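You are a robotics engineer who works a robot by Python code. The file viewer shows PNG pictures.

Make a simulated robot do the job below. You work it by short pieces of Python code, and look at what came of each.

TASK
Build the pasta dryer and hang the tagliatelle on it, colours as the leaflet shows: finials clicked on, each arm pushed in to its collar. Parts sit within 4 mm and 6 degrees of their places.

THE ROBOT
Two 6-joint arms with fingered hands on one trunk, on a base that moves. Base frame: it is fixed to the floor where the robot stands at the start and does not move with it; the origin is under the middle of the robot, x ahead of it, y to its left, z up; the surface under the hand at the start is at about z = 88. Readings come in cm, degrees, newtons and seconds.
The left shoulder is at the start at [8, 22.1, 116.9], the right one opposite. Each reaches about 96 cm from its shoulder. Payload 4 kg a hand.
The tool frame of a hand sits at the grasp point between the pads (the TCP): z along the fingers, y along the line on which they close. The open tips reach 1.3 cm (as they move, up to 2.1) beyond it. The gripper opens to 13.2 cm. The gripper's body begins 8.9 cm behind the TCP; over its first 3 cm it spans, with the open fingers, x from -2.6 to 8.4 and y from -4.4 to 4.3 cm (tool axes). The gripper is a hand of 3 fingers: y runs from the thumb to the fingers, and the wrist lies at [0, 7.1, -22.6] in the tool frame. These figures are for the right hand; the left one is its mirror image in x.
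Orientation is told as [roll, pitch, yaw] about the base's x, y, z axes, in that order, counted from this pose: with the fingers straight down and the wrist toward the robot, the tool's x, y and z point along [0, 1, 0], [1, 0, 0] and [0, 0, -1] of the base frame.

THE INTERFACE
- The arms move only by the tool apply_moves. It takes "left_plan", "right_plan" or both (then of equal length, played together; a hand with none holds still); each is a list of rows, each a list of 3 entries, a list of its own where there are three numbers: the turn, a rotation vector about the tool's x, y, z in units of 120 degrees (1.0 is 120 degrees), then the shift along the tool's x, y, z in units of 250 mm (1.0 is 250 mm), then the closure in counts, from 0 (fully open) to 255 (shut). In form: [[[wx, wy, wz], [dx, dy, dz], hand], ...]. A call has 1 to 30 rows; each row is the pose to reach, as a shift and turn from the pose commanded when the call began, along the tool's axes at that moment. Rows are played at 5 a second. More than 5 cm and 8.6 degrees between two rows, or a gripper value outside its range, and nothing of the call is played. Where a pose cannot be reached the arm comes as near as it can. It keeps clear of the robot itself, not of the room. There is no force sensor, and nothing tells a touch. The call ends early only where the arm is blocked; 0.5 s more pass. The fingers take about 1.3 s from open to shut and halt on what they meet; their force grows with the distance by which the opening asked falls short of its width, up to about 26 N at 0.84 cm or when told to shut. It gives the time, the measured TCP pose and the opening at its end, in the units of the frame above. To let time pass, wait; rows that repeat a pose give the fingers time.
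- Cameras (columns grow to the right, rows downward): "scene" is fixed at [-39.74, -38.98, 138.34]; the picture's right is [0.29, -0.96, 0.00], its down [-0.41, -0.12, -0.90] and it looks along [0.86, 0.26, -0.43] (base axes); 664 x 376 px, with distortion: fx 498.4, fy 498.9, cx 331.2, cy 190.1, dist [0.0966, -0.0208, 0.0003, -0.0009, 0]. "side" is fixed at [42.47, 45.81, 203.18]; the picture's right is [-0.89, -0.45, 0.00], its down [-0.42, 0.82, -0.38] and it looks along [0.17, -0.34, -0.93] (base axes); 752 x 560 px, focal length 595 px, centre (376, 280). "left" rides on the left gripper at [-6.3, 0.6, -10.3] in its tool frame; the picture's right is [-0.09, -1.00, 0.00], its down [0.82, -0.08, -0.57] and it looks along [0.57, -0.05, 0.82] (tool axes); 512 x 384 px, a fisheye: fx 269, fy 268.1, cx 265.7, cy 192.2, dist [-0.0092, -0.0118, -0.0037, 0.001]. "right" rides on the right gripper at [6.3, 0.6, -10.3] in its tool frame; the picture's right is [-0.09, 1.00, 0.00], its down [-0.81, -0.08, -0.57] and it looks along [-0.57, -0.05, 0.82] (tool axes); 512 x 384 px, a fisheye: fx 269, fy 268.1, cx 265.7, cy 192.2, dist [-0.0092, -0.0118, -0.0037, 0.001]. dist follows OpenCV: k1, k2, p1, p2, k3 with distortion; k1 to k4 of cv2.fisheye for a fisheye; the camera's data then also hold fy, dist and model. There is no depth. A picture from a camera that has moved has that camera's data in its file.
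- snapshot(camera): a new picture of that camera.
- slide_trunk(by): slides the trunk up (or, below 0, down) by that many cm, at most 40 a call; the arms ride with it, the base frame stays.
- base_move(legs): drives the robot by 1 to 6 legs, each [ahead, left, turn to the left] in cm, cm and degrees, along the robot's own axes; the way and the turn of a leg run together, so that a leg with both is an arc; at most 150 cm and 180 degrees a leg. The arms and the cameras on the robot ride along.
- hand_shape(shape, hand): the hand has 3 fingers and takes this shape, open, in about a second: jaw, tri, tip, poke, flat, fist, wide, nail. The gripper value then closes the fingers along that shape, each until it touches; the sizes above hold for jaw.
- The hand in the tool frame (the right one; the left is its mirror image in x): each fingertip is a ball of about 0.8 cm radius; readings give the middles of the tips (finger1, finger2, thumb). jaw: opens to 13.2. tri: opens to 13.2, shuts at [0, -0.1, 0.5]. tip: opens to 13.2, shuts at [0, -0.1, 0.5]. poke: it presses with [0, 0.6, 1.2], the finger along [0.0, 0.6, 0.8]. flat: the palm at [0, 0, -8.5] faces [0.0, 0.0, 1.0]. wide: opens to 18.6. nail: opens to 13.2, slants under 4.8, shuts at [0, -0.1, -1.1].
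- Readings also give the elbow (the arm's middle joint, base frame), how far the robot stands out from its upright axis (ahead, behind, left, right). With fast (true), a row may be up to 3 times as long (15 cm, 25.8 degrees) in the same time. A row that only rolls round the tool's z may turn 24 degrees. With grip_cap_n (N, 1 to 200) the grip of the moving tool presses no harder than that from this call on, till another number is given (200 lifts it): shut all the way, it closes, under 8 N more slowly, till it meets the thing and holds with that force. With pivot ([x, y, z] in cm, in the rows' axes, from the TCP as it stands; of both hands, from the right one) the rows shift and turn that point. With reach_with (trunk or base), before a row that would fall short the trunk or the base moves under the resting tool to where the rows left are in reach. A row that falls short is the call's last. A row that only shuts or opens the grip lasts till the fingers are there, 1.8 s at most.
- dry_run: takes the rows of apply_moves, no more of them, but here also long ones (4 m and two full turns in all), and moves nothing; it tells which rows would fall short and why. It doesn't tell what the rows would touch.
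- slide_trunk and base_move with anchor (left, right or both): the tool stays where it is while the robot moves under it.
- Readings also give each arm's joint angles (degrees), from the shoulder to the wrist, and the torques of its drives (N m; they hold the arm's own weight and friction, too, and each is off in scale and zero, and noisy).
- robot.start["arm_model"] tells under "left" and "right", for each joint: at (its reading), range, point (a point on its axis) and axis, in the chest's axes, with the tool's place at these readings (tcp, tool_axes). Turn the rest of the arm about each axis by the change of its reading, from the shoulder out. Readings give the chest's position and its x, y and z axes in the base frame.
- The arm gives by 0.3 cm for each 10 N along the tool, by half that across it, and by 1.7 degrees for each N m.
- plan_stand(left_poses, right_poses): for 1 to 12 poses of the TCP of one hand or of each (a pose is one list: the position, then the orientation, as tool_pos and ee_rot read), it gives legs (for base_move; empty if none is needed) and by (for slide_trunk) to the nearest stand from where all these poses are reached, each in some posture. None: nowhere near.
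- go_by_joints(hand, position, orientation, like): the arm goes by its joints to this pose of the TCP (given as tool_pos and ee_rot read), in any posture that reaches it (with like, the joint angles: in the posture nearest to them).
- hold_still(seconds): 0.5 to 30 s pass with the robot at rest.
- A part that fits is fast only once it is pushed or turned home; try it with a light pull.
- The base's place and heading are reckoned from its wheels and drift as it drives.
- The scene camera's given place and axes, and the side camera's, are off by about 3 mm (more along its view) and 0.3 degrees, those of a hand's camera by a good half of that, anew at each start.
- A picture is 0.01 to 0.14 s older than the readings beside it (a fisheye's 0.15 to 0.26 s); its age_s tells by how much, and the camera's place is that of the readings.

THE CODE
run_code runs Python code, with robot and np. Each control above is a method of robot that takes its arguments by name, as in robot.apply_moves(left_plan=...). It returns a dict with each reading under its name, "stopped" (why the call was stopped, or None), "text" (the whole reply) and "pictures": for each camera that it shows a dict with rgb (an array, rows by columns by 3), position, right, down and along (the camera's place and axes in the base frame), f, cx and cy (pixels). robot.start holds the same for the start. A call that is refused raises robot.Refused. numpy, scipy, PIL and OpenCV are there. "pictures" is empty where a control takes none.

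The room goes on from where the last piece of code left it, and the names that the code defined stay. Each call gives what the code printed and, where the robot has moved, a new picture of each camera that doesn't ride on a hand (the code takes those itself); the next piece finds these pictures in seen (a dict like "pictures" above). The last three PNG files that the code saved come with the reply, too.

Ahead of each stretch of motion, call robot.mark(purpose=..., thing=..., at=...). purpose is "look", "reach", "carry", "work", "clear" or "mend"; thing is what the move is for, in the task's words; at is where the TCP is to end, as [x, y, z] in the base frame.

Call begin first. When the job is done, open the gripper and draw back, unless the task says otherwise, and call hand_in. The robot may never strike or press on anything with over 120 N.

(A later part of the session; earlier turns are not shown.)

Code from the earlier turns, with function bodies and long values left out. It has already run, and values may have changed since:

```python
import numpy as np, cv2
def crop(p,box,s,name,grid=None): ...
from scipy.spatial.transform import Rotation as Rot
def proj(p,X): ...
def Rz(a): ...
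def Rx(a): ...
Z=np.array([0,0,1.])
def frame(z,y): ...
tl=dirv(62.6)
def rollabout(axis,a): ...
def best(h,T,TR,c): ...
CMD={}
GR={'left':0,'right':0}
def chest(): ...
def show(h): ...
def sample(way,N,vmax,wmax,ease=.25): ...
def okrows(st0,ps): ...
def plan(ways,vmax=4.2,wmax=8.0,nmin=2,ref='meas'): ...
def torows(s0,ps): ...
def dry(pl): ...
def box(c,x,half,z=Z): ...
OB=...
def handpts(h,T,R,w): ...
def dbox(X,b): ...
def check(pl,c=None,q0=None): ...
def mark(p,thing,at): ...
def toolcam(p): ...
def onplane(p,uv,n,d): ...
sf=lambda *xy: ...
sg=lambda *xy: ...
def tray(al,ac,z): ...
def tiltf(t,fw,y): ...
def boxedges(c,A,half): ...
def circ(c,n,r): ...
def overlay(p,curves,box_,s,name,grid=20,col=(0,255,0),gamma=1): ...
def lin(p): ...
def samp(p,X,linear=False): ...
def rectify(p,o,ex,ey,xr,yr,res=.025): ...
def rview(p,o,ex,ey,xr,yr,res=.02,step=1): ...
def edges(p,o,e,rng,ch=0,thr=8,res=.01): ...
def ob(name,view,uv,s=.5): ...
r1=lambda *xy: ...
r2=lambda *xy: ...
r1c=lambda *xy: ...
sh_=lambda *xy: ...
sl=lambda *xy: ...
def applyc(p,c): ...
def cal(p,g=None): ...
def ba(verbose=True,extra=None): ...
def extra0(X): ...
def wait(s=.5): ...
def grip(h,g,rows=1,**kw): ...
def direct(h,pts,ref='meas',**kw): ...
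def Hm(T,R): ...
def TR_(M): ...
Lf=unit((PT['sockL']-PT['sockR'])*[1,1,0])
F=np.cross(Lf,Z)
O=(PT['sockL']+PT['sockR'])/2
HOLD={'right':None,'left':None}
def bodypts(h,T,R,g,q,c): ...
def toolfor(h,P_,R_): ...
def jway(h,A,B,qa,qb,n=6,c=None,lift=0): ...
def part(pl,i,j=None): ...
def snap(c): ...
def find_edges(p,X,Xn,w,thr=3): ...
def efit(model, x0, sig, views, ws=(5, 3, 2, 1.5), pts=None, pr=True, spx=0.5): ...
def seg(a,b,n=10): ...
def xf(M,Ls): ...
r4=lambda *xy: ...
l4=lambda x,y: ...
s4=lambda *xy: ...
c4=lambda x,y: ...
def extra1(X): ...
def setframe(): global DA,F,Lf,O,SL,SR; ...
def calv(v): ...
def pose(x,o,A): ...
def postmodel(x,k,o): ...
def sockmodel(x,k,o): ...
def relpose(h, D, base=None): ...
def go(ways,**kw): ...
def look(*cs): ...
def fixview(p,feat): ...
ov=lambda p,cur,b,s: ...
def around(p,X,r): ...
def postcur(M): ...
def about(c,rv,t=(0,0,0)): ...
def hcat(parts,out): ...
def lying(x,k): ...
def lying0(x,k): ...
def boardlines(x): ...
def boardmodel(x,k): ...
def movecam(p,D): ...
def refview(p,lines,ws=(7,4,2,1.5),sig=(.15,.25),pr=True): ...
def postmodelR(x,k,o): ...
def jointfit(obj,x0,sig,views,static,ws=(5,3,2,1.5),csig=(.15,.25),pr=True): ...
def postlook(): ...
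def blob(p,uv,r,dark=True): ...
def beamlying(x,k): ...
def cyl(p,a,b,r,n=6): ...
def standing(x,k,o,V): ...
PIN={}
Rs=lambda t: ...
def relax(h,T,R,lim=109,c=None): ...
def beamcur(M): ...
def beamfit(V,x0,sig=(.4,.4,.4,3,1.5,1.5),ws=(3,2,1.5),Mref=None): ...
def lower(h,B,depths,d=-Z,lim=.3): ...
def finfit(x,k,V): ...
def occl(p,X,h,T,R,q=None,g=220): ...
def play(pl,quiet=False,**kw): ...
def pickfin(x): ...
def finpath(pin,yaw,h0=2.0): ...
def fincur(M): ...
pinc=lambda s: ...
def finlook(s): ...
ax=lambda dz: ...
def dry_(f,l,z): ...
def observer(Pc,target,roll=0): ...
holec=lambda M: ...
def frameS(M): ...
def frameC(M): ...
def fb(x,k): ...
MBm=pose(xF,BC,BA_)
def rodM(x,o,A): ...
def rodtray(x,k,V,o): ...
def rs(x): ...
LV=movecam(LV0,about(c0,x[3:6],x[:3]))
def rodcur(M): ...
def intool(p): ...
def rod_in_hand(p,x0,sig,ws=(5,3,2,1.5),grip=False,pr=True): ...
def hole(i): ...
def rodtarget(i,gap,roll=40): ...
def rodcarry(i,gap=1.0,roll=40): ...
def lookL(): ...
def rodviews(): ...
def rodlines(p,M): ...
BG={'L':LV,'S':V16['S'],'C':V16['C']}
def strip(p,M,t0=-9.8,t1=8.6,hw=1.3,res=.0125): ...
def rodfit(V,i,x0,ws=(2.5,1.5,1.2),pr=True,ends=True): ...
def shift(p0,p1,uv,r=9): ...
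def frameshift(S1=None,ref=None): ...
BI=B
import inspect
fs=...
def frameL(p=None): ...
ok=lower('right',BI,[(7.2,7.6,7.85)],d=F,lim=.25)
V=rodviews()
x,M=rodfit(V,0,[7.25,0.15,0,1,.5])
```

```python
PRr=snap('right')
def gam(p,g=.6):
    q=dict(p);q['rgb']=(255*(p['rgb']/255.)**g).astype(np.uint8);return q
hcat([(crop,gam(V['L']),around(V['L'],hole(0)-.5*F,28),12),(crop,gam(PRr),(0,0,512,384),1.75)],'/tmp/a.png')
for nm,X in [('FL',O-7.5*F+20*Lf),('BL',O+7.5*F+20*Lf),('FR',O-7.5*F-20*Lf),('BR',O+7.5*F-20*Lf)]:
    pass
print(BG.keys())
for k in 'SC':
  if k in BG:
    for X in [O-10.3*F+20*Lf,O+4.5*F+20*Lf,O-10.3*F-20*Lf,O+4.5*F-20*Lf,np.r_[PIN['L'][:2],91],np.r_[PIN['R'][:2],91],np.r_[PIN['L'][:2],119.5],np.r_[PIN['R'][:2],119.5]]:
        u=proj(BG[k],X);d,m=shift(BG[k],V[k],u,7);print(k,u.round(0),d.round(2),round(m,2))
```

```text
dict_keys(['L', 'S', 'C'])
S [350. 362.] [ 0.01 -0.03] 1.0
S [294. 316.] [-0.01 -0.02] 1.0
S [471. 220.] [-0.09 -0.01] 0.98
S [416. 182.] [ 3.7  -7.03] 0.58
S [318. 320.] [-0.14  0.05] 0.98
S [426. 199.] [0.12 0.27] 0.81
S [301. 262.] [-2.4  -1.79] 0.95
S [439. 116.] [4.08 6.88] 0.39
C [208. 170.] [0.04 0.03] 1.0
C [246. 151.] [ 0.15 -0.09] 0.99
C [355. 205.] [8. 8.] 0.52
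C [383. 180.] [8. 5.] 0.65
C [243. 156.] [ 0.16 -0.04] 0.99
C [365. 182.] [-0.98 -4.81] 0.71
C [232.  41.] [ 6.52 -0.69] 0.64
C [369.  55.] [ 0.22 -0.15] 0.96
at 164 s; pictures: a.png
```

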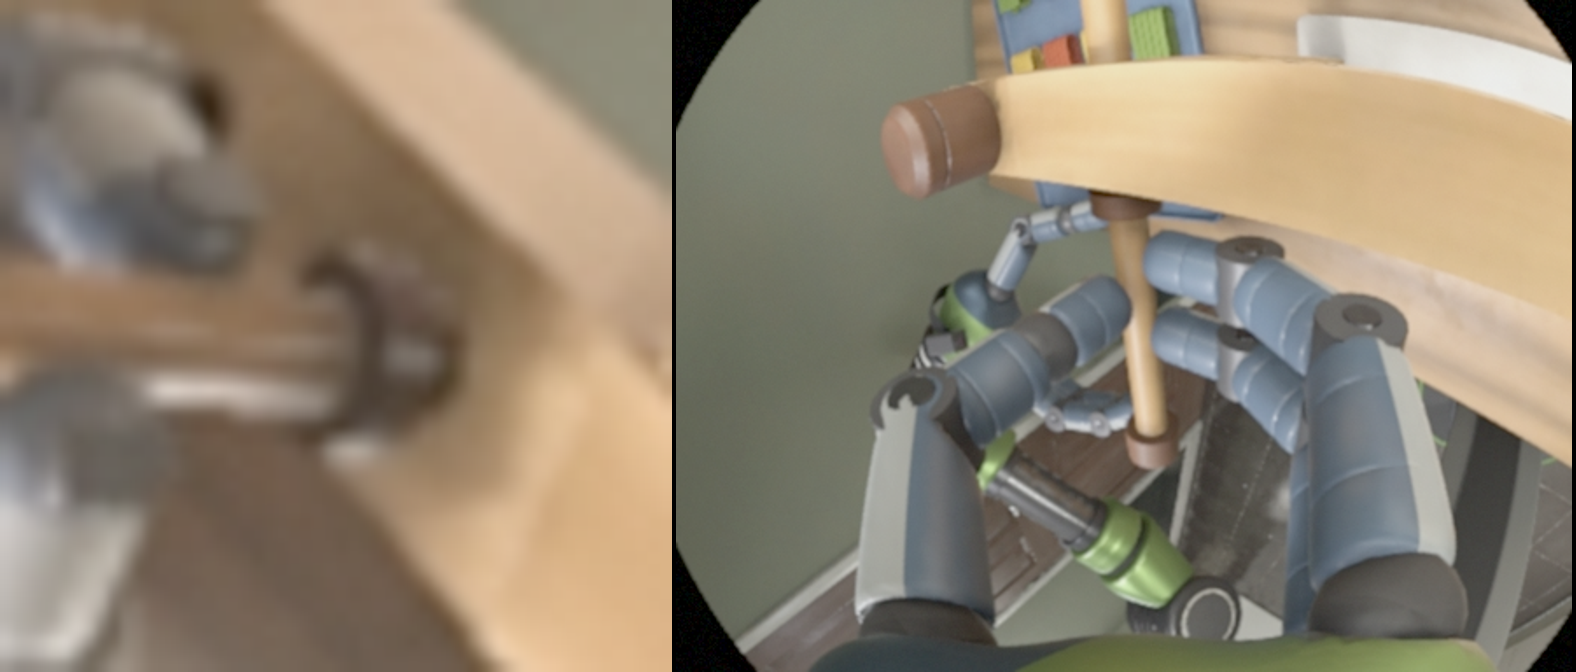

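```python
V0=V
Mh=rod_in_hand(PRr,[3.2,0,.4,0,0],[.3,.3,.3,2,3],grip=True,pr=False)
mark('work','arm 1',BI[0]+8.25*F)
ok=lower('right',BI,[(8.05,8.25)],d=F,lim=.35)
V=rodviews();frameshift(V['S']);frameL(V['L'])
x,M=rodfit(V,0,[7.5,0.15,0,1,.8])
for k,X in [('S',O-10.3*F+20*Lf),('S',O+4.5*F+20*Lf),('C',O-10.3*F+20*Lf),('C',O-10.3*F+0*Lf)]:
    u=proj(BG[k],X);d,m=shift(BG[k],V[k],u,7);print(k,u.round(0),d.round(2),round(m,2))
PR2=snap('right');Mh=rod_in_hand(PR2,[3.2,0,.4,0,0],[.3,.3,.3,2,3],grip=True,pr=False)
hcat([(crop,gam(V['L']),around(V['L'],hole(0)-.5*F,28),12),(crop,gam(PR2),(180,50,340,190),4.8)],'/tmp/a.png')
```

```text
rod in tool [ 3.28 -0.14  0.48] dir [ 1.   -0.    0.01] tip [10.53 -0.16  0.58]
right N 2 at [ 65.01  14.89 117.39] err [-0.07 -0.06 -0.02] ang [0.02 0.09 0.12] w 1.08 t 165.0
   lag 0.02 [-0.25, 21.47, -0.35, 5.64, 0.75, 0.56, -0.12]
 finial L [ 0.63 -0.02] 0.92 finial R [ 0.6  -1.65] 0.32
frame along F (left cam) [(0.68, 0.92), (0.67, 0.97), (0.02, 0.95), (0.26, 0.46)]
fit [7.575, 0.215, 0.031, 1.055, 0.65, 0.024, 0.006]
 sd [0.019, 0.021, 0.031, 0.101, 0.134, 0.01, 0.01]
   L [0.2, 0.4, None, -0.1, 0.1, 0.1, 0.1, -0.1, -0.3, 0.6]
   S [0.2, 0.0, -0.0, 0.0, 0.0, -0.0, -0.1, -0.0, 0.2, 0.4]
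tip-hole (F,Lf,Z) [7.57 0.22 0.03] yaw,pitch [1.05 0.65]
S [350. 362.] [ 0.   -0.03] 1.0
S [294. 316.] [-0.01 -0.01] 1.0
C [208. 170.] [0.05 0.03] 1.0
C [276. 186.] [-7.  8.] 0.33
rod in tool [ 3.36 -0.11  0.31] dir [1. 0. 0.] tip [10.61 -0.08  0.33]
at 165 s; pictures: scene, side, a.png
```

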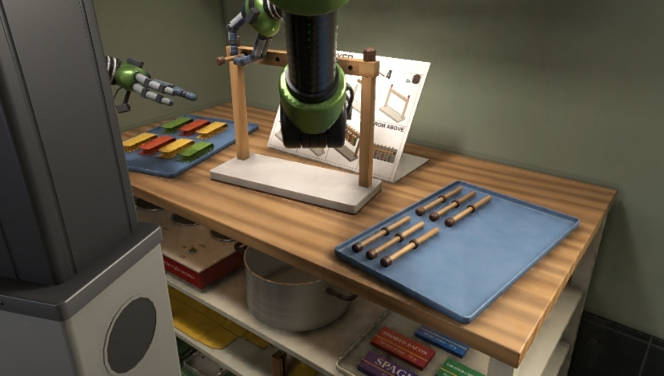

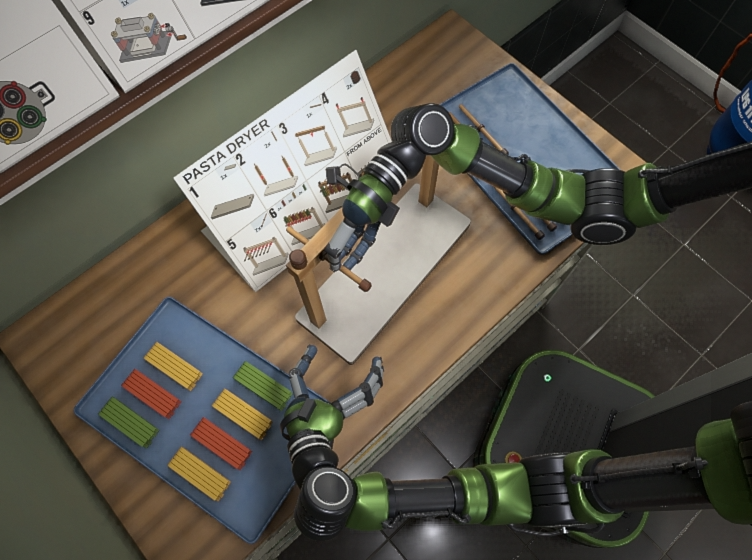

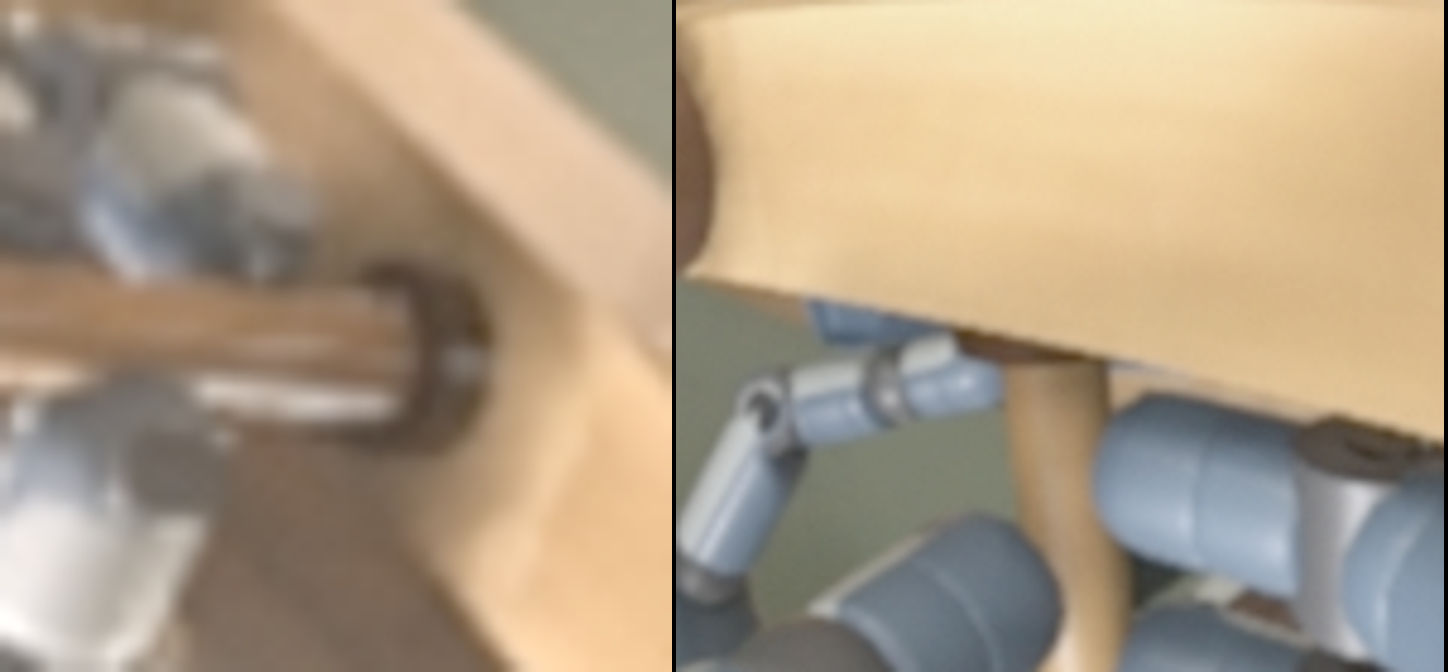

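```python
mark('work','arm 1',BI[0]+8.7*F)
ok=lower('right',BI,[(8.5,8.7)],d=F,lim=.35)
def rodstate(i,g,save=True):
    V=rodviews();frameshift(V['S']);o=frameL(V['L'])
    x,M=rodfit(V,i,[g,0.15,0,1,.8],pr=False)
    for k,X in [('S',O-10.3*F+20*Lf),('S',O+4.5*F+20*Lf),('C',O-10.3*F+20*Lf)]:
        u=proj(BG[k],X);d,m=shift(BG[k],V[k],u,7);print('board',k,d.round(2),round(m,2),end='; ')
    print()
    return V,x,M
V,x,M=rodstate(0,8.0)
PR2=snap('right');Mh=rod_in_hand(PR2,[3.2,0,.4,0,0],[.3,.3,.3,2,3],grip=True,pr=False)
hcat([(crop,gam(V['L']),around(V['L'],hole(0)-.5*F,28),12),(crop,gam(PR2),(180,50,340,190),4.8)],'/tmp/a.png')
```

```text
right N 2 at [ 65.22  14.9  117.54] err [-0.3   0.05  0.13] ang [0.02 0.09 0.22] w 1.09 t 165.8
   lag 0.25 [0.89, 22.07, -0.69, 5.49, 0.3, 1.21, -0.37]
 finial L [ 0.95 -0.03] 0.9 finial R [-0.33  0.75] 0.3
frame along F (left cam) [(0.97, 0.91), (0.96, 0.97), (0.63, 0.93), (0.76, 0.39)]
tip-hole (F,Lf,Z) [7.92 0.17 0.07] yaw,pitch [0.83 0.4 ]
board S [ 0.01 -0.02] 1.0; board S [-0.02 -0.01] 1.0; board C [0.1  0.03] 1.0; 
rod in tool [ 3.35 -0.12  0.34] dir [1. 0. 0.] tip [10.6  -0.09  0.37]
at 166 s; pictures: scene, side, a.png
```

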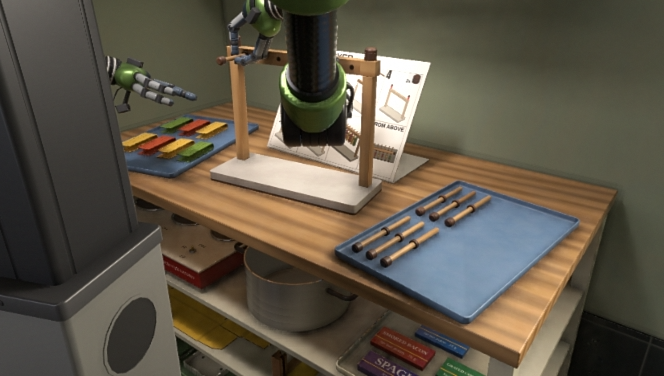

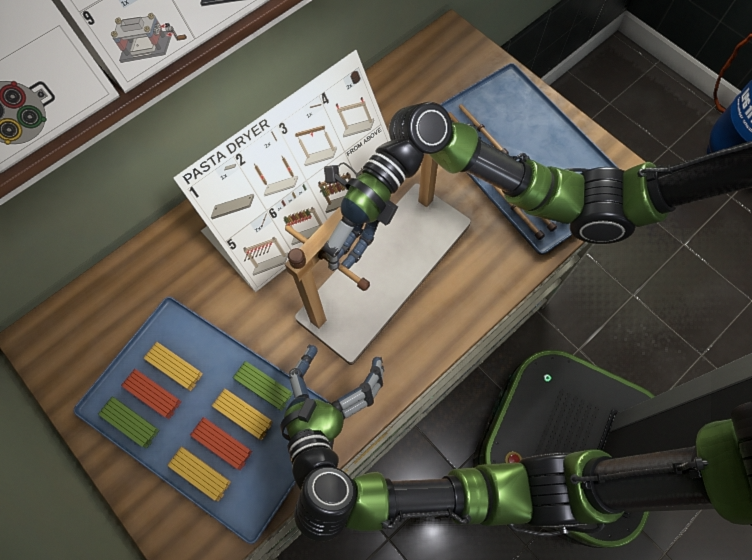

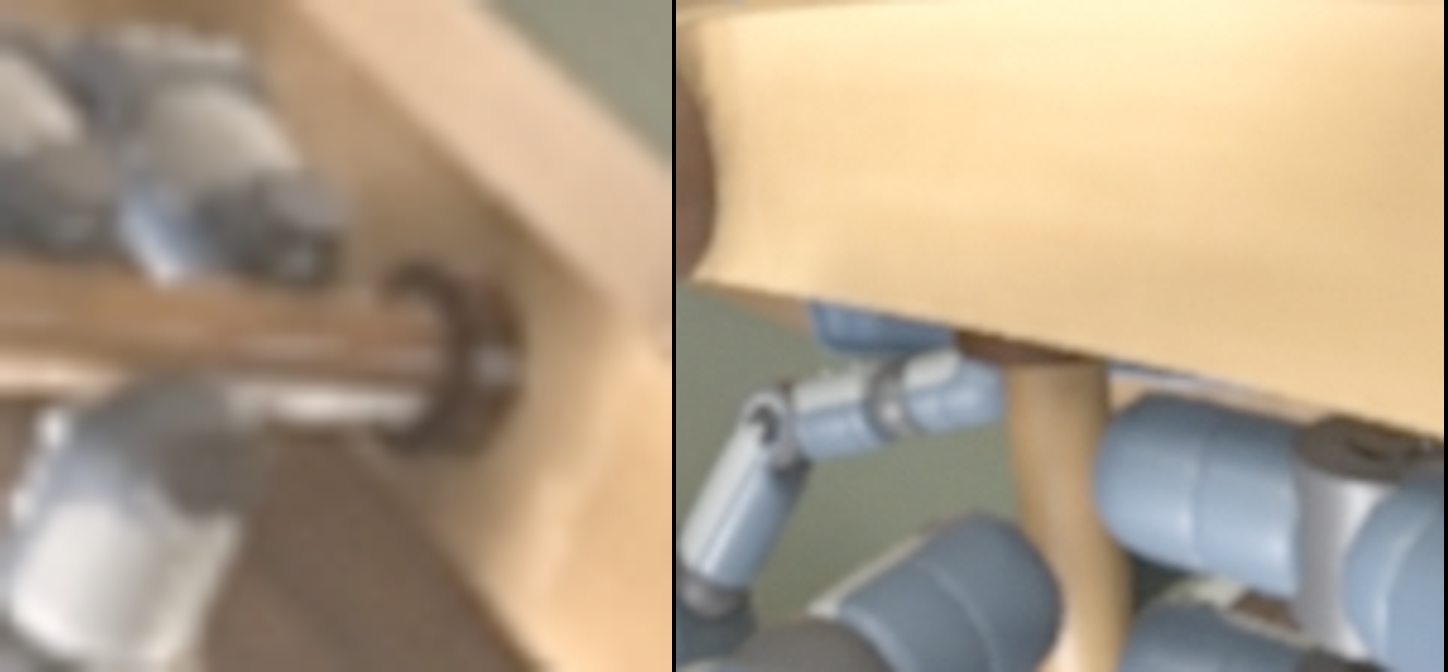

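```python
def gapR(p,Mh,g0=.2,roll=40,pr=True):
    q=intool(p)
    R0=Mh[:3,:3]@rollabout(np.array([1.,0,0]),-roll)  # F,Lf,Z in tool
    def MM(x):
        R=R0@Rz(x[1])@Rx(x[2]);return Mh[:3,3]+x[0]*R0[:,0]+x[3]*R0[:,2],R
    def model(x,k):
        o,R=MM(x);P=lambda f,l:o+R@[f,l,1.48]
        return [np.linspace(P(0,1),P(0,-4),8),np.linspace(P(0,-4.5),P(0,-9),8),np.linspace(P(2.62,1),P(2.62,-3),8),np.linspace(P(2.62,-3.5),P(2.62,-7),8)]
    x=efit(model,[g0,0,0,0],[.5,2,1.5,.08],{'R':q},ws=(12,6,3,2),pr=pr)
    return x,model(x,0),q
print('Rx' in globals())
if 'Rx' not in globals(): Rx=lambda a:Rot.from_euler('x',a,degrees=True).as_matrix()
x,cur,q=gapR(PR2,HOLD['right'])
overlay(q,cur+rodcur(HOLD['right']),(100,0,512,300),3.4,'/tmp/a.png')
x,cur,q=gapR(PRr,HOLD['right'],.6)
overlay(q,cur+rodcur(HOLD['right']),(100,0,512,300),3.4,'/tmp/b.png')
```

```text
True
fit [-0.086, 0.782, -2.16, -0.089]
 sd [0.015, 0.165, 0.41, 0.039]
   R [0.1, -0.1, -0.2, 0.1]
fit [0.313, -0.299, -0.127, -0.114]
 sd [0.013, 0.153, 0.421, 0.039]
   R [0.0, 0.0, -0.2, 0.1]
at 166 s; pictures: a.png, b.png
```

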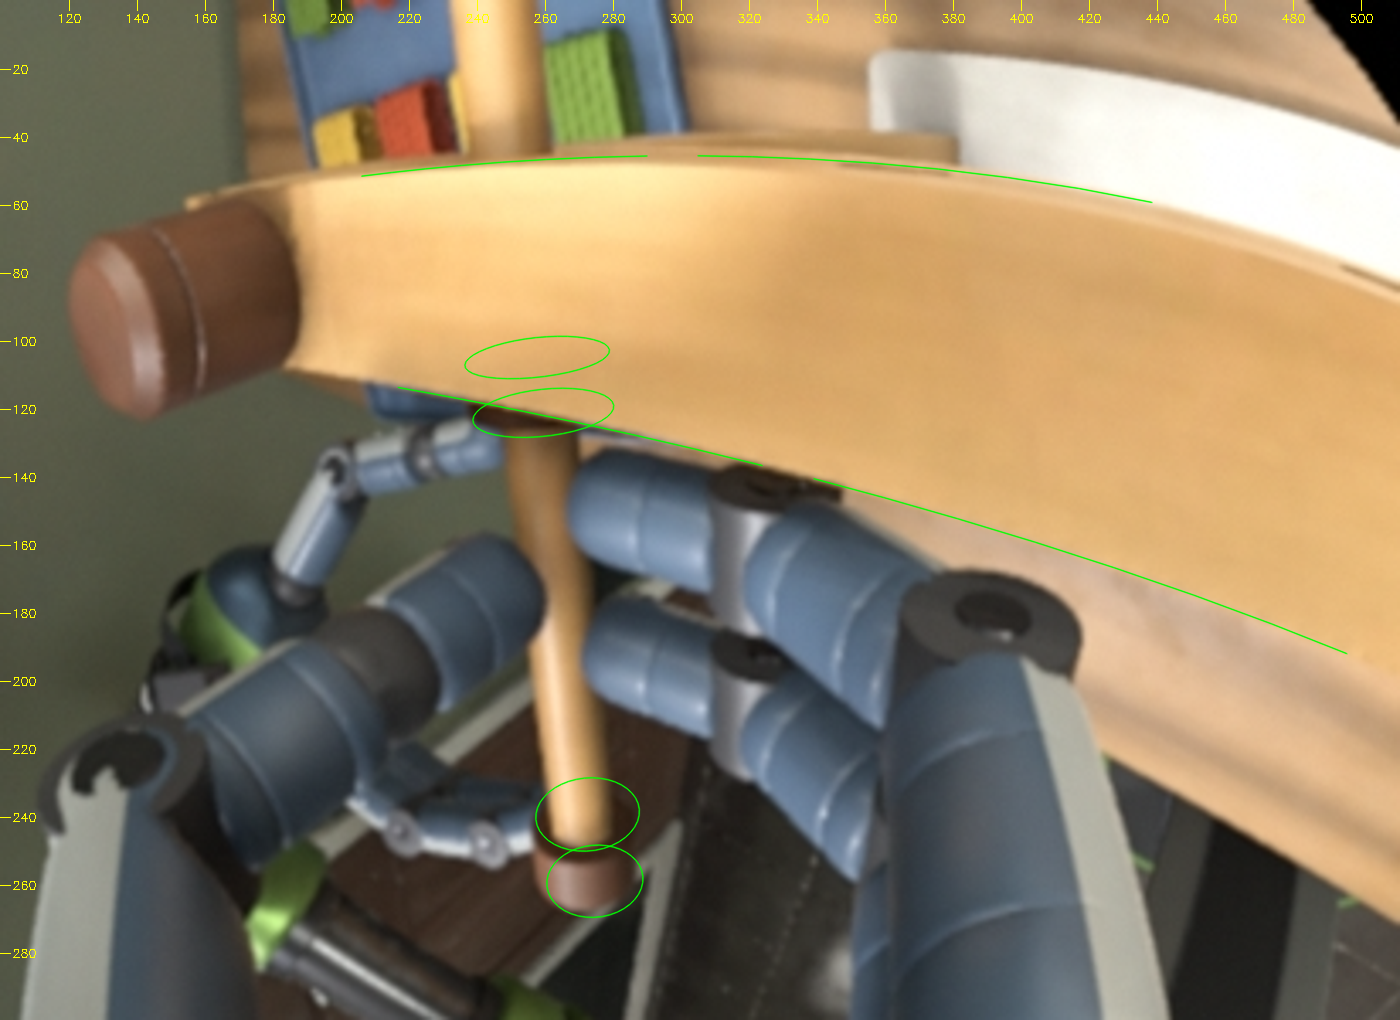

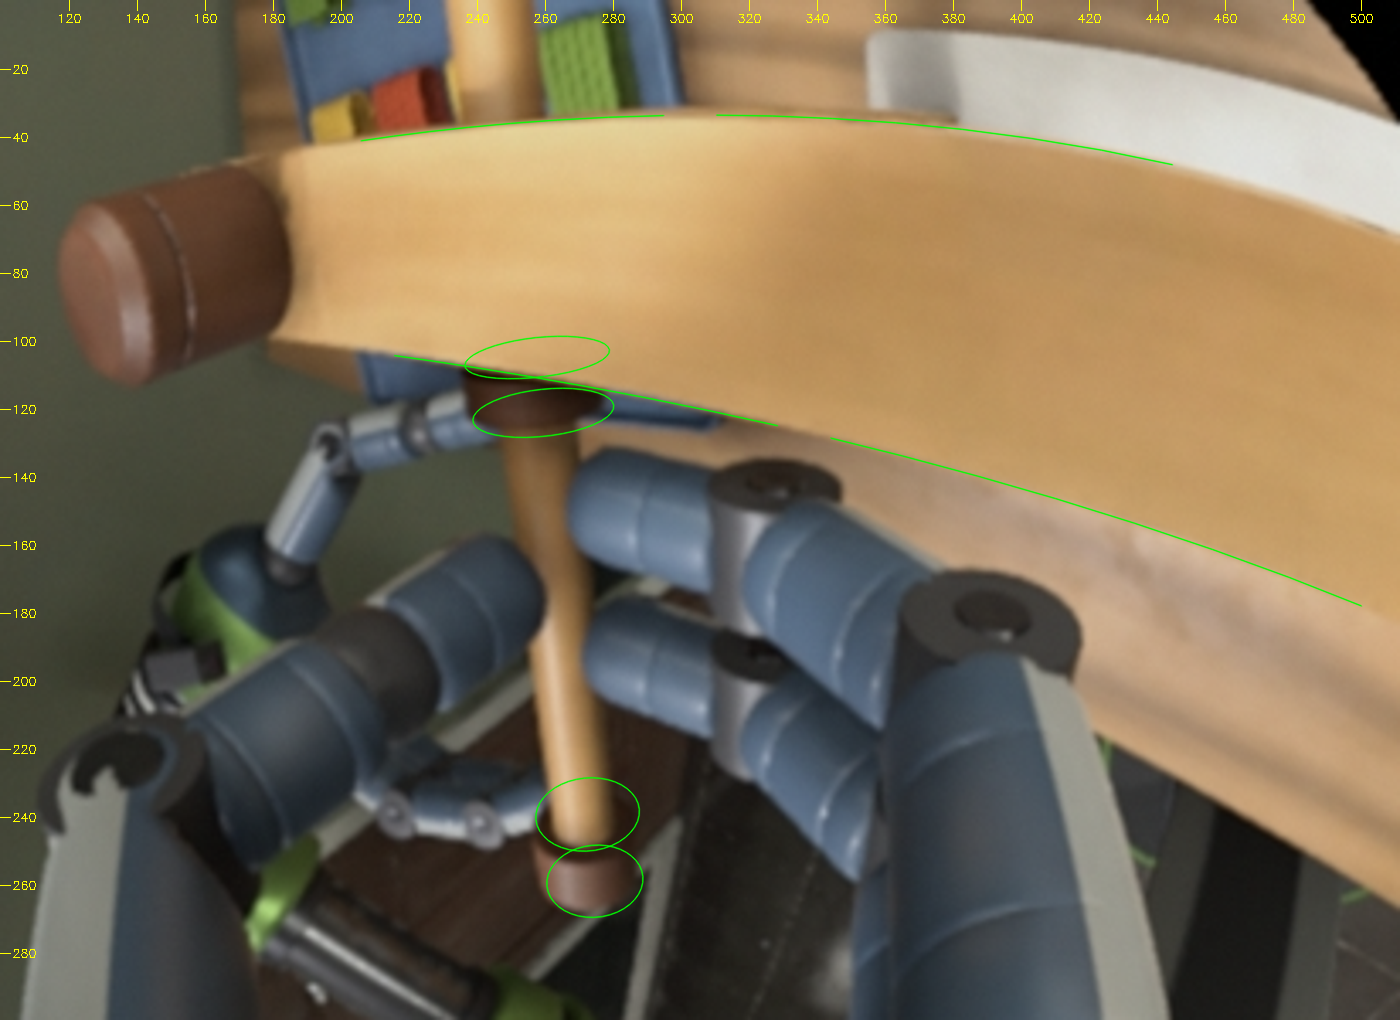

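```python
mark('work','arm 1',BI[0]+7.6*F)
ok=lower('right',BI,[(8.3,7.9,7.6)],d=F,lim=5)
V,x,M=rodstate(0,7.1)
PR3=snap('right');x,cur,q=gapR(PR3,HOLD['right'],0)
hcat([(crop,gam(V['L']),around(V['L'],hole(0)-.5*F,28),12),(crop,gam(PR3),(180,50,340,190),4.8)],'/tmp/a.png')
```

```text
right N 3 at [ 64.35  14.89 117.3 ] err [-0.09 -0.19 -0.11] ang [0.   0.02 0.16] w 1.12 t 166.9
   lag -0.25 [-1.07, 20.42, -0.5, 6.44, 0.69, 0.53, 0.0]
 finial L [-0.04 -0.06] 0.94 finial R [ 1.78 -0.68] 0.55
frame along F (left cam) [(0.01, 0.95), (0.0, 0.99), (0.03, 0.95), (0.09, 0.28)]
tip-hole (F,Lf,Z) [ 7.05  0.17 -0.02] yaw,pitch [1.22 0.63]
board S [ 0.   -0.03] 1.0; board S [-0.   -0.01] 1.0; board C [0.04 0.02] 1.0; 
fit [-0.114, 1.716, -3.106, -0.139]
 sd [0.018, 0.19, 0.459, 0.045]
   R [0.1, 0.0, -0.5, -0.0]
at 167 s; pictures: scene, side, a.png
```

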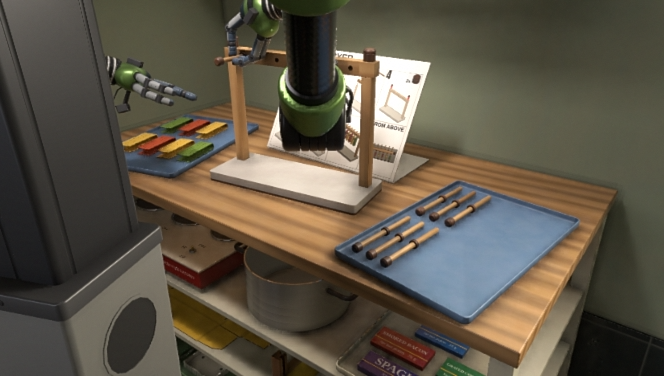

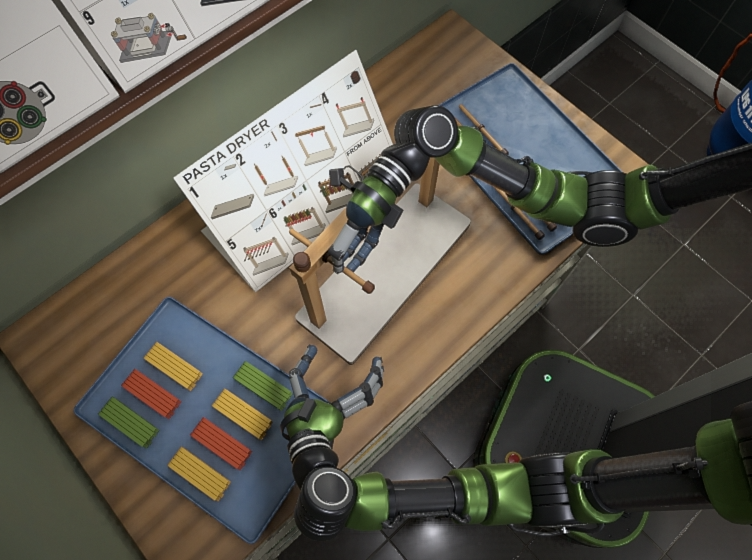

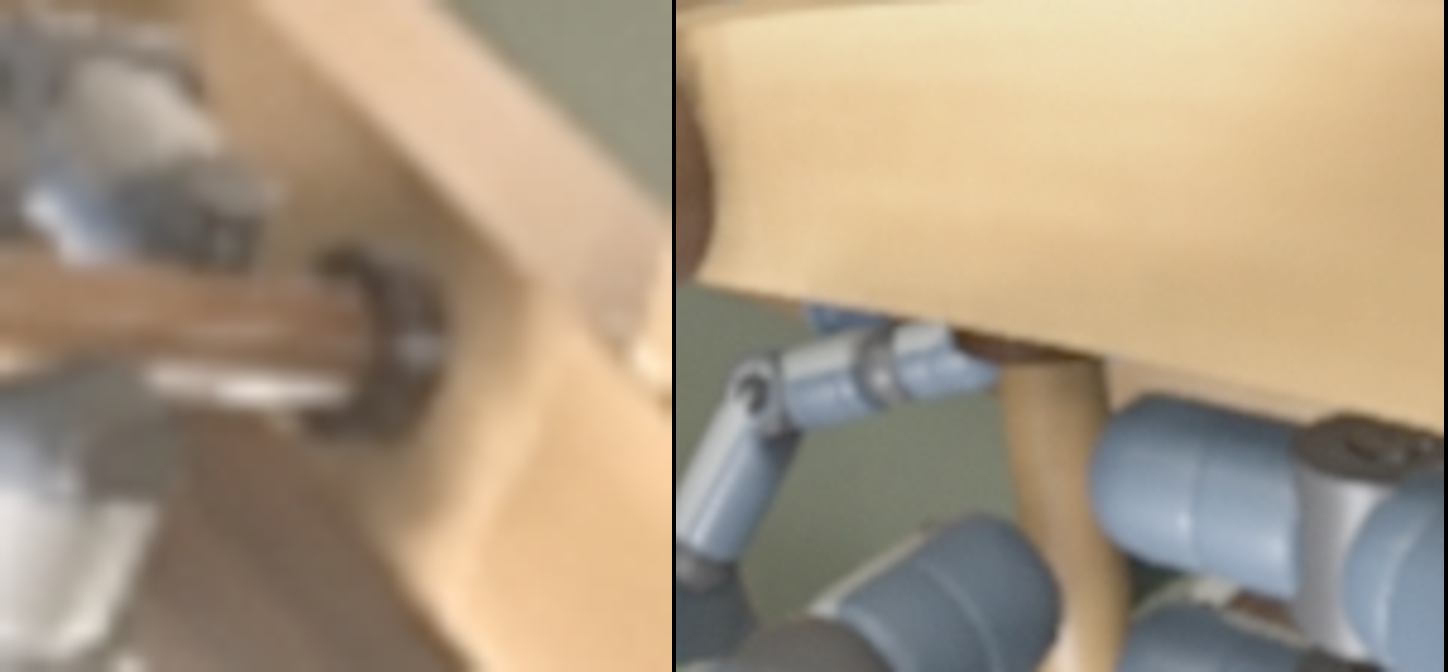

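```python
mark('work','arm 1',BI[0]+7.1*F)
ok=lower('right',BI,[(7.35,7.1)],d=F,lim=5)
V,x,M=rodstate(0,6.7)
PR3=snap('right');x,cur,q=gapR(PR3,HOLD['right'],0.1)
hcat([(crop,gam(V['L']),around(V['L'],hole(0)-.5*F,28),12),(crop,gam(PR3),(180,50,340,190),4.8)],'/tmp/a.png')
```

```text
right N 2 at [ 64.01  15.09 117.45] err [ 0.06 -0.09  0.04] ang [0.   0.02 0.16] w 1.12 t 167.8
   lag -0.13 [-0.56, 20.17, -0.28, 6.21, 0.77, 0.45, 0.03]
 finial L [-0.45 -0.01] 0.95 finial R [ 1.33 -0.5 ] 0.53
frame along F (left cam) [(-0.43, 0.92), (-0.4, 0.98), (0.04, 0.95), (-0.09, 0.22)]
tip-hole (F,Lf,Z) [6.6  0.22 0.1 ] yaw,pitch [1.18 0.34]
board S [-0.   -0.02] 1.0; board S [ 0.01 -0.02] 1.0; board C [0.04 0.02] 1.0; 
fit [-0.096, 1.415, -1.023, -0.199]
 sd [0.013, 0.202, 0.507, 0.041]
   R [0.0, -0.0, -0.0, 0.2]
at 168 s; pictures: scene, side, a.png
```

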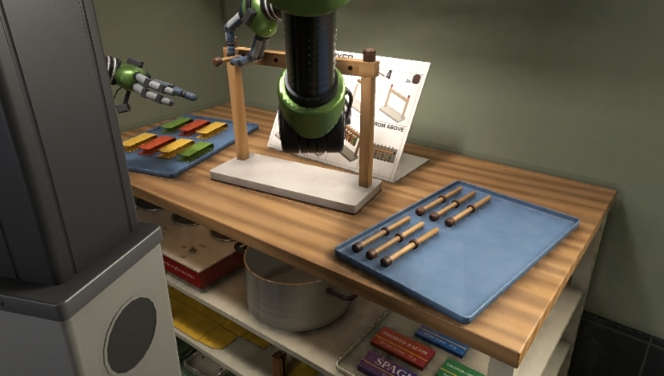

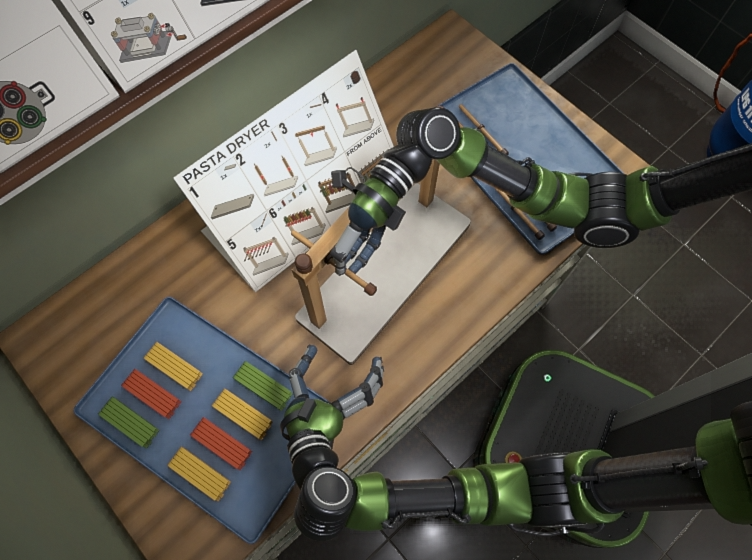

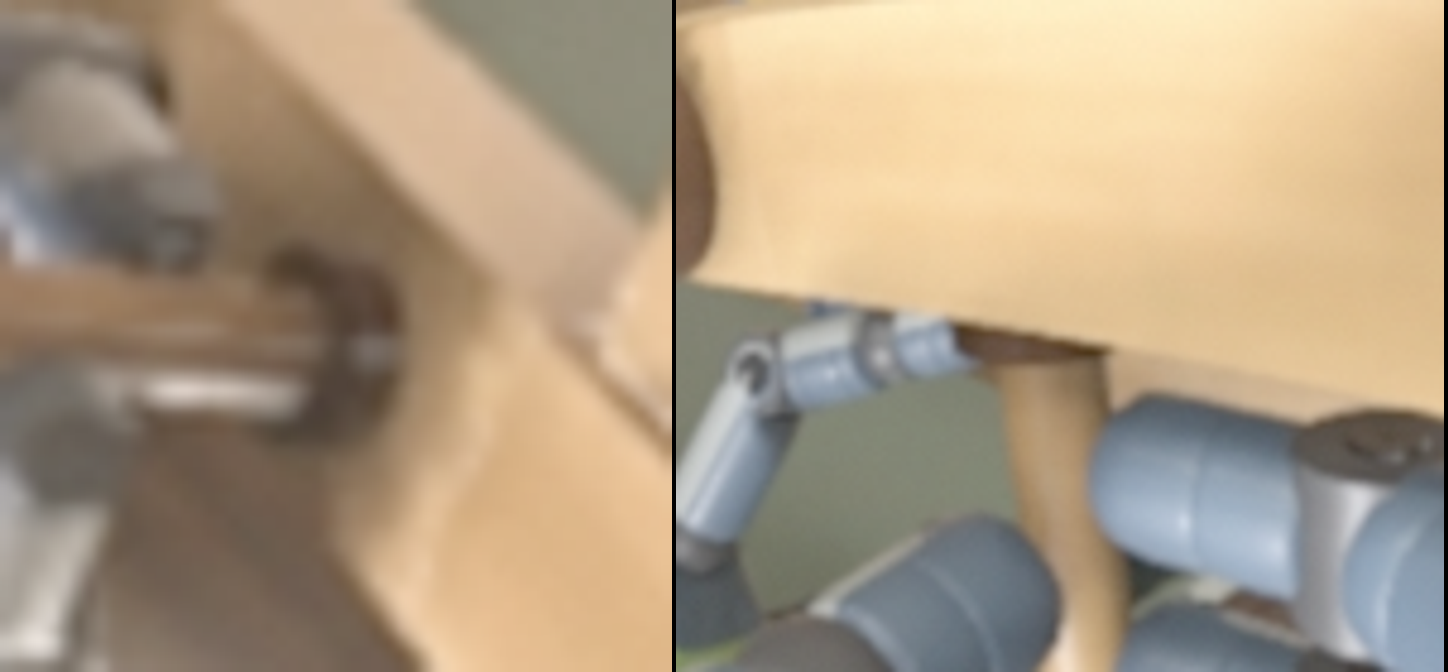

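```python
RODS=[(51.4,-7.6),(51.4,-4.2),(51.4,-.8),(71.5,-8.0),(71.5,-4.4),(71.5,-1.0)]
def trayM(al,ac,yaw=0): return Hm(tray(al,ac,89.28),Rz(-27.4+yaw))
C=V['C']
cur=sum([rodcur(trayM(*r)) for r in RODS],[])
overlay(C,cur,(335,170,515,290),7.5,'/tmp/a.png')
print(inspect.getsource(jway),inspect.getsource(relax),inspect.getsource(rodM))
print(Rz(10))
```

```text
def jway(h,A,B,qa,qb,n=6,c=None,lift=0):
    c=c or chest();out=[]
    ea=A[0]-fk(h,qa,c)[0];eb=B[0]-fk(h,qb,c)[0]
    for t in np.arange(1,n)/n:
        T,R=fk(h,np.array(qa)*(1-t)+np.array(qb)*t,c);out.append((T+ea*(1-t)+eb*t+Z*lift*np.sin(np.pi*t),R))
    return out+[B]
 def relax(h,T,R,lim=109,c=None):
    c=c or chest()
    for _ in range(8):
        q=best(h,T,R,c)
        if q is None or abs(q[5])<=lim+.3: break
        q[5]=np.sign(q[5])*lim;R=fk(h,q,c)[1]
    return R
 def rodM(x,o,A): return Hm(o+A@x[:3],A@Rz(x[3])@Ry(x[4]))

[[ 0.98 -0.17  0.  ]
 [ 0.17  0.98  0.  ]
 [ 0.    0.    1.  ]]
at 168 s; pictures: a.png
```

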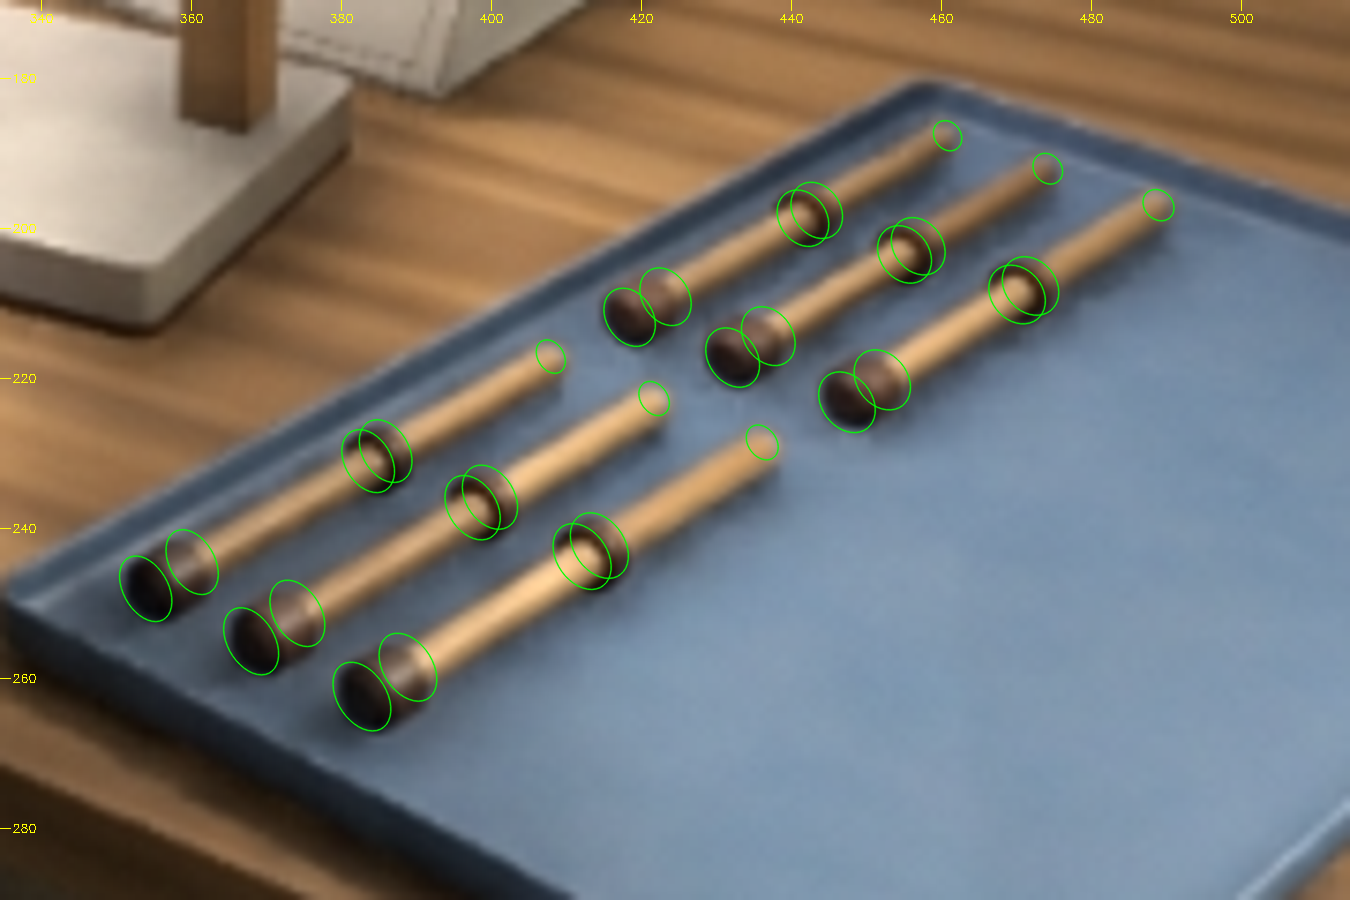

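```python
Rf=frame(-Z,-tl)
def addrod(i): OB['rod%d'%i]=box(hole(i)-1.1*F,F,[8.4,.9,.9])
def rodreturn(al,ac,start=None,cf=6):
    T,R=start or CMD['right'];H=(tray(al-2.9,ac,94.2),Rf)
    A=(T-3.2*R[:,2]-.5*F,R);A2=(A[0]-1.5*R[:,2]-2.5*F-1*Lf,R);B1=(H[0]+2.5*Z,relax('right',H[0]+2.5*Z,Rf))
    way=[A+(222,1.5),A2]
    for k,(T_,R_) in enumerate(jway('right',A2,B1,best('right',*A2,chest()),best('right',*B1,chest()),6)):
        t=(k+1)/6;T2=T_+np.sin(np.pi*t)*(-cf*F+2*Z);way.append((T2,relax('right',T2,R_)))
    return plan({'right':way+[H+(None,1.4)]},ref='cmd',vmax=4.0,wmax=7)
addrod(0)
sv=(CMD['right'],GR['right'],HOLD['right'])
CMD['right']=(BI[0]+7.6*F,BI[1]);GR['right']=222;HOLD['right']=None
for cf in (3,6):
    pl=rodreturn(*RODS[0],cf=cf);check(pl)
CMD['right'],GR['right'],HOLD['right']=sv
print([tuple(np.round(p[0],1)) for p in pl['right']][::2])
```

```text
right N 20 margin 7 maxdq 6 min|q6| 70 qend [  25.   -9.    0.  121.   42. -106.  106.] {'table': (4.9, 20, 0), 'trayparts': (2.7, 20, 0), 'postL': (2.6, 0, 2), 'postR': (-0.2, 9, 31), 'beam': (0.3, 9, 31), 'finL': (2.5, 0, 2), 'finR': (-0.3, 9, 31), 'rod0': (-0.4, 0, 0)}
 arm-arm 13.5 0
right N 20 margin 7 maxdq 7 min|q6| 70 qend [  25.   -9.    0.  121.   42. -106.  106.] {'table': (4.9, 20, 0), 'trayparts': (2.7, 20, 0), 'postL': (2.6, 0, 2), 'postR': (2.3, 9, 31), 'beam': (0.8, 0, 3), 'finL': (2.5, 0, 2), 'finR': (2.2, 9, 31), 'rod0': (-0.4, 0, 0)}
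 arm-arm 13.5 0
[(np.float64(64.4), np.float64(15.1), np.float64(117.4)), (np.float64(64.1), np.float64(13.9), np.float64(119.1)), (np.float64(60.0), np.float64(10.7), np.float64(120.7)), (np.float64(58.2), np.float64(4.3), np.float64(116.5)), (np.float64(55.6), np.float64(-1.7), np.float64(113.2)), (np.float64(52.7), np.float64(-7.6), np.float64(109.9)), (np.float64(49.6), np.float64(-13.4), np.float64(106.7)), (np.float64(46.4), np.float64(-19.1), np.float64(103.3)), (np.float64(43.1), np.float64(-24.6), np.float64(99.8)), (np.float64(39.6), np.float64(-29.1), np.float64(96.4)), (np.float64(39.6), np.float64(-29.1), np.float64(94.2))]
at 168 s; pictures: none, as the robot has not moved
```

```python
mark('work','arm 1',BI[0]+7.65*F)
direct('right',[(BI[0]+7.4*F,BI[1]),(BI[0]+7.65*F,BI[1])],ref='cmd')
mark('clear','arm 1',CMD['right'][0])
grip('right',222)
HOLD['right']=None
pl=rodreturn(*RODS[0],cf=7.5);check(pl)
mark('reach','arm 2',pl['right'][-1][0]-4.5*Z)
play(pl)
p=snap('right');Mh=rod_in_hand(p,[2.9,0,4.9,0,0],[.4,.4,.1,2,.3])
overlay(intool(p),rodcur(Mh),(100,0,420,330),2.5,'/tmp/a.png')
V=rodviews();frameshift(V['S']);frameL(V['L']);x,M=rodfit(V,0,[7.1,0.15,0,1,.8],pr=False)
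hcat([(crop,gam(V['L']),around(V['L'],hole(0)-3*F,60),6),(crop,V['S'],around(V['S'],hole(0),50),7)],'/tmp/b.png')
```

```text
right N 2 at [ 64.53  15.01 117.49] err [ 0.04 -0.06  0.08] ang [0.   0.02 0.16] w 1.13 t 168.7
right w 1.52 [[1.21, 1.23, 0.39], [-1.24, 1.24, 0.41], [0.06, -1.27, 0.23]] [ 64.56  15.03 117.5 ]
right N 20 margin 7 maxdq 7 min|q6| 70 qend [  25.   -9.    0.  121.   42. -106.  106.] {'table': (4.9, 20, 0), 'trayparts': (2.7, 20, 0), 'postL': (2.6, 0, 2), 'postR': (3.5, 9, 31), 'beam': (0.7, 0, 3), 'finL': (2.5, 0, 2), 'finR': (3.4, 9, 31), 'rod0': (-0.4, 0, 0)}
 arm-arm 13.5 0
right N 20 at [ 39.68 -29.03  94.16] err [ 0.12  0.04 -0.04] ang [ 0.22 -0.23  0.1 ] w 1.61 t 175.3
fit [2.824, 0.136, -4.845, -0.449, 0.054]
 sd [0.023, 0.006, 0.061, 0.075, 0.25]
   R [0.1, -0.1, -0.0, 0.9, -0.0, -0.2, 0.2, -0.2, 0.0, -0.1, 0.1]
rod in tool [ 2.82 -0.14  4.85] dir [1.   0.01 0.  ] tip [10.07 -0.08  4.85]
 finial L [-0.02 -0.01] 0.99 finial R [ 0. -0.] 1.0
frame along F (left cam) [(0.04, 0.96), (-0.02, 1.0), (0.1, 0.97), (0.11, 0.96)]
tip-hole (F,Lf,Z) [7.11 0.07 0.25] yaw,pitch [-0.43 -0.93]
at 175 s; pictures: scene, side, a.png, b.png
```

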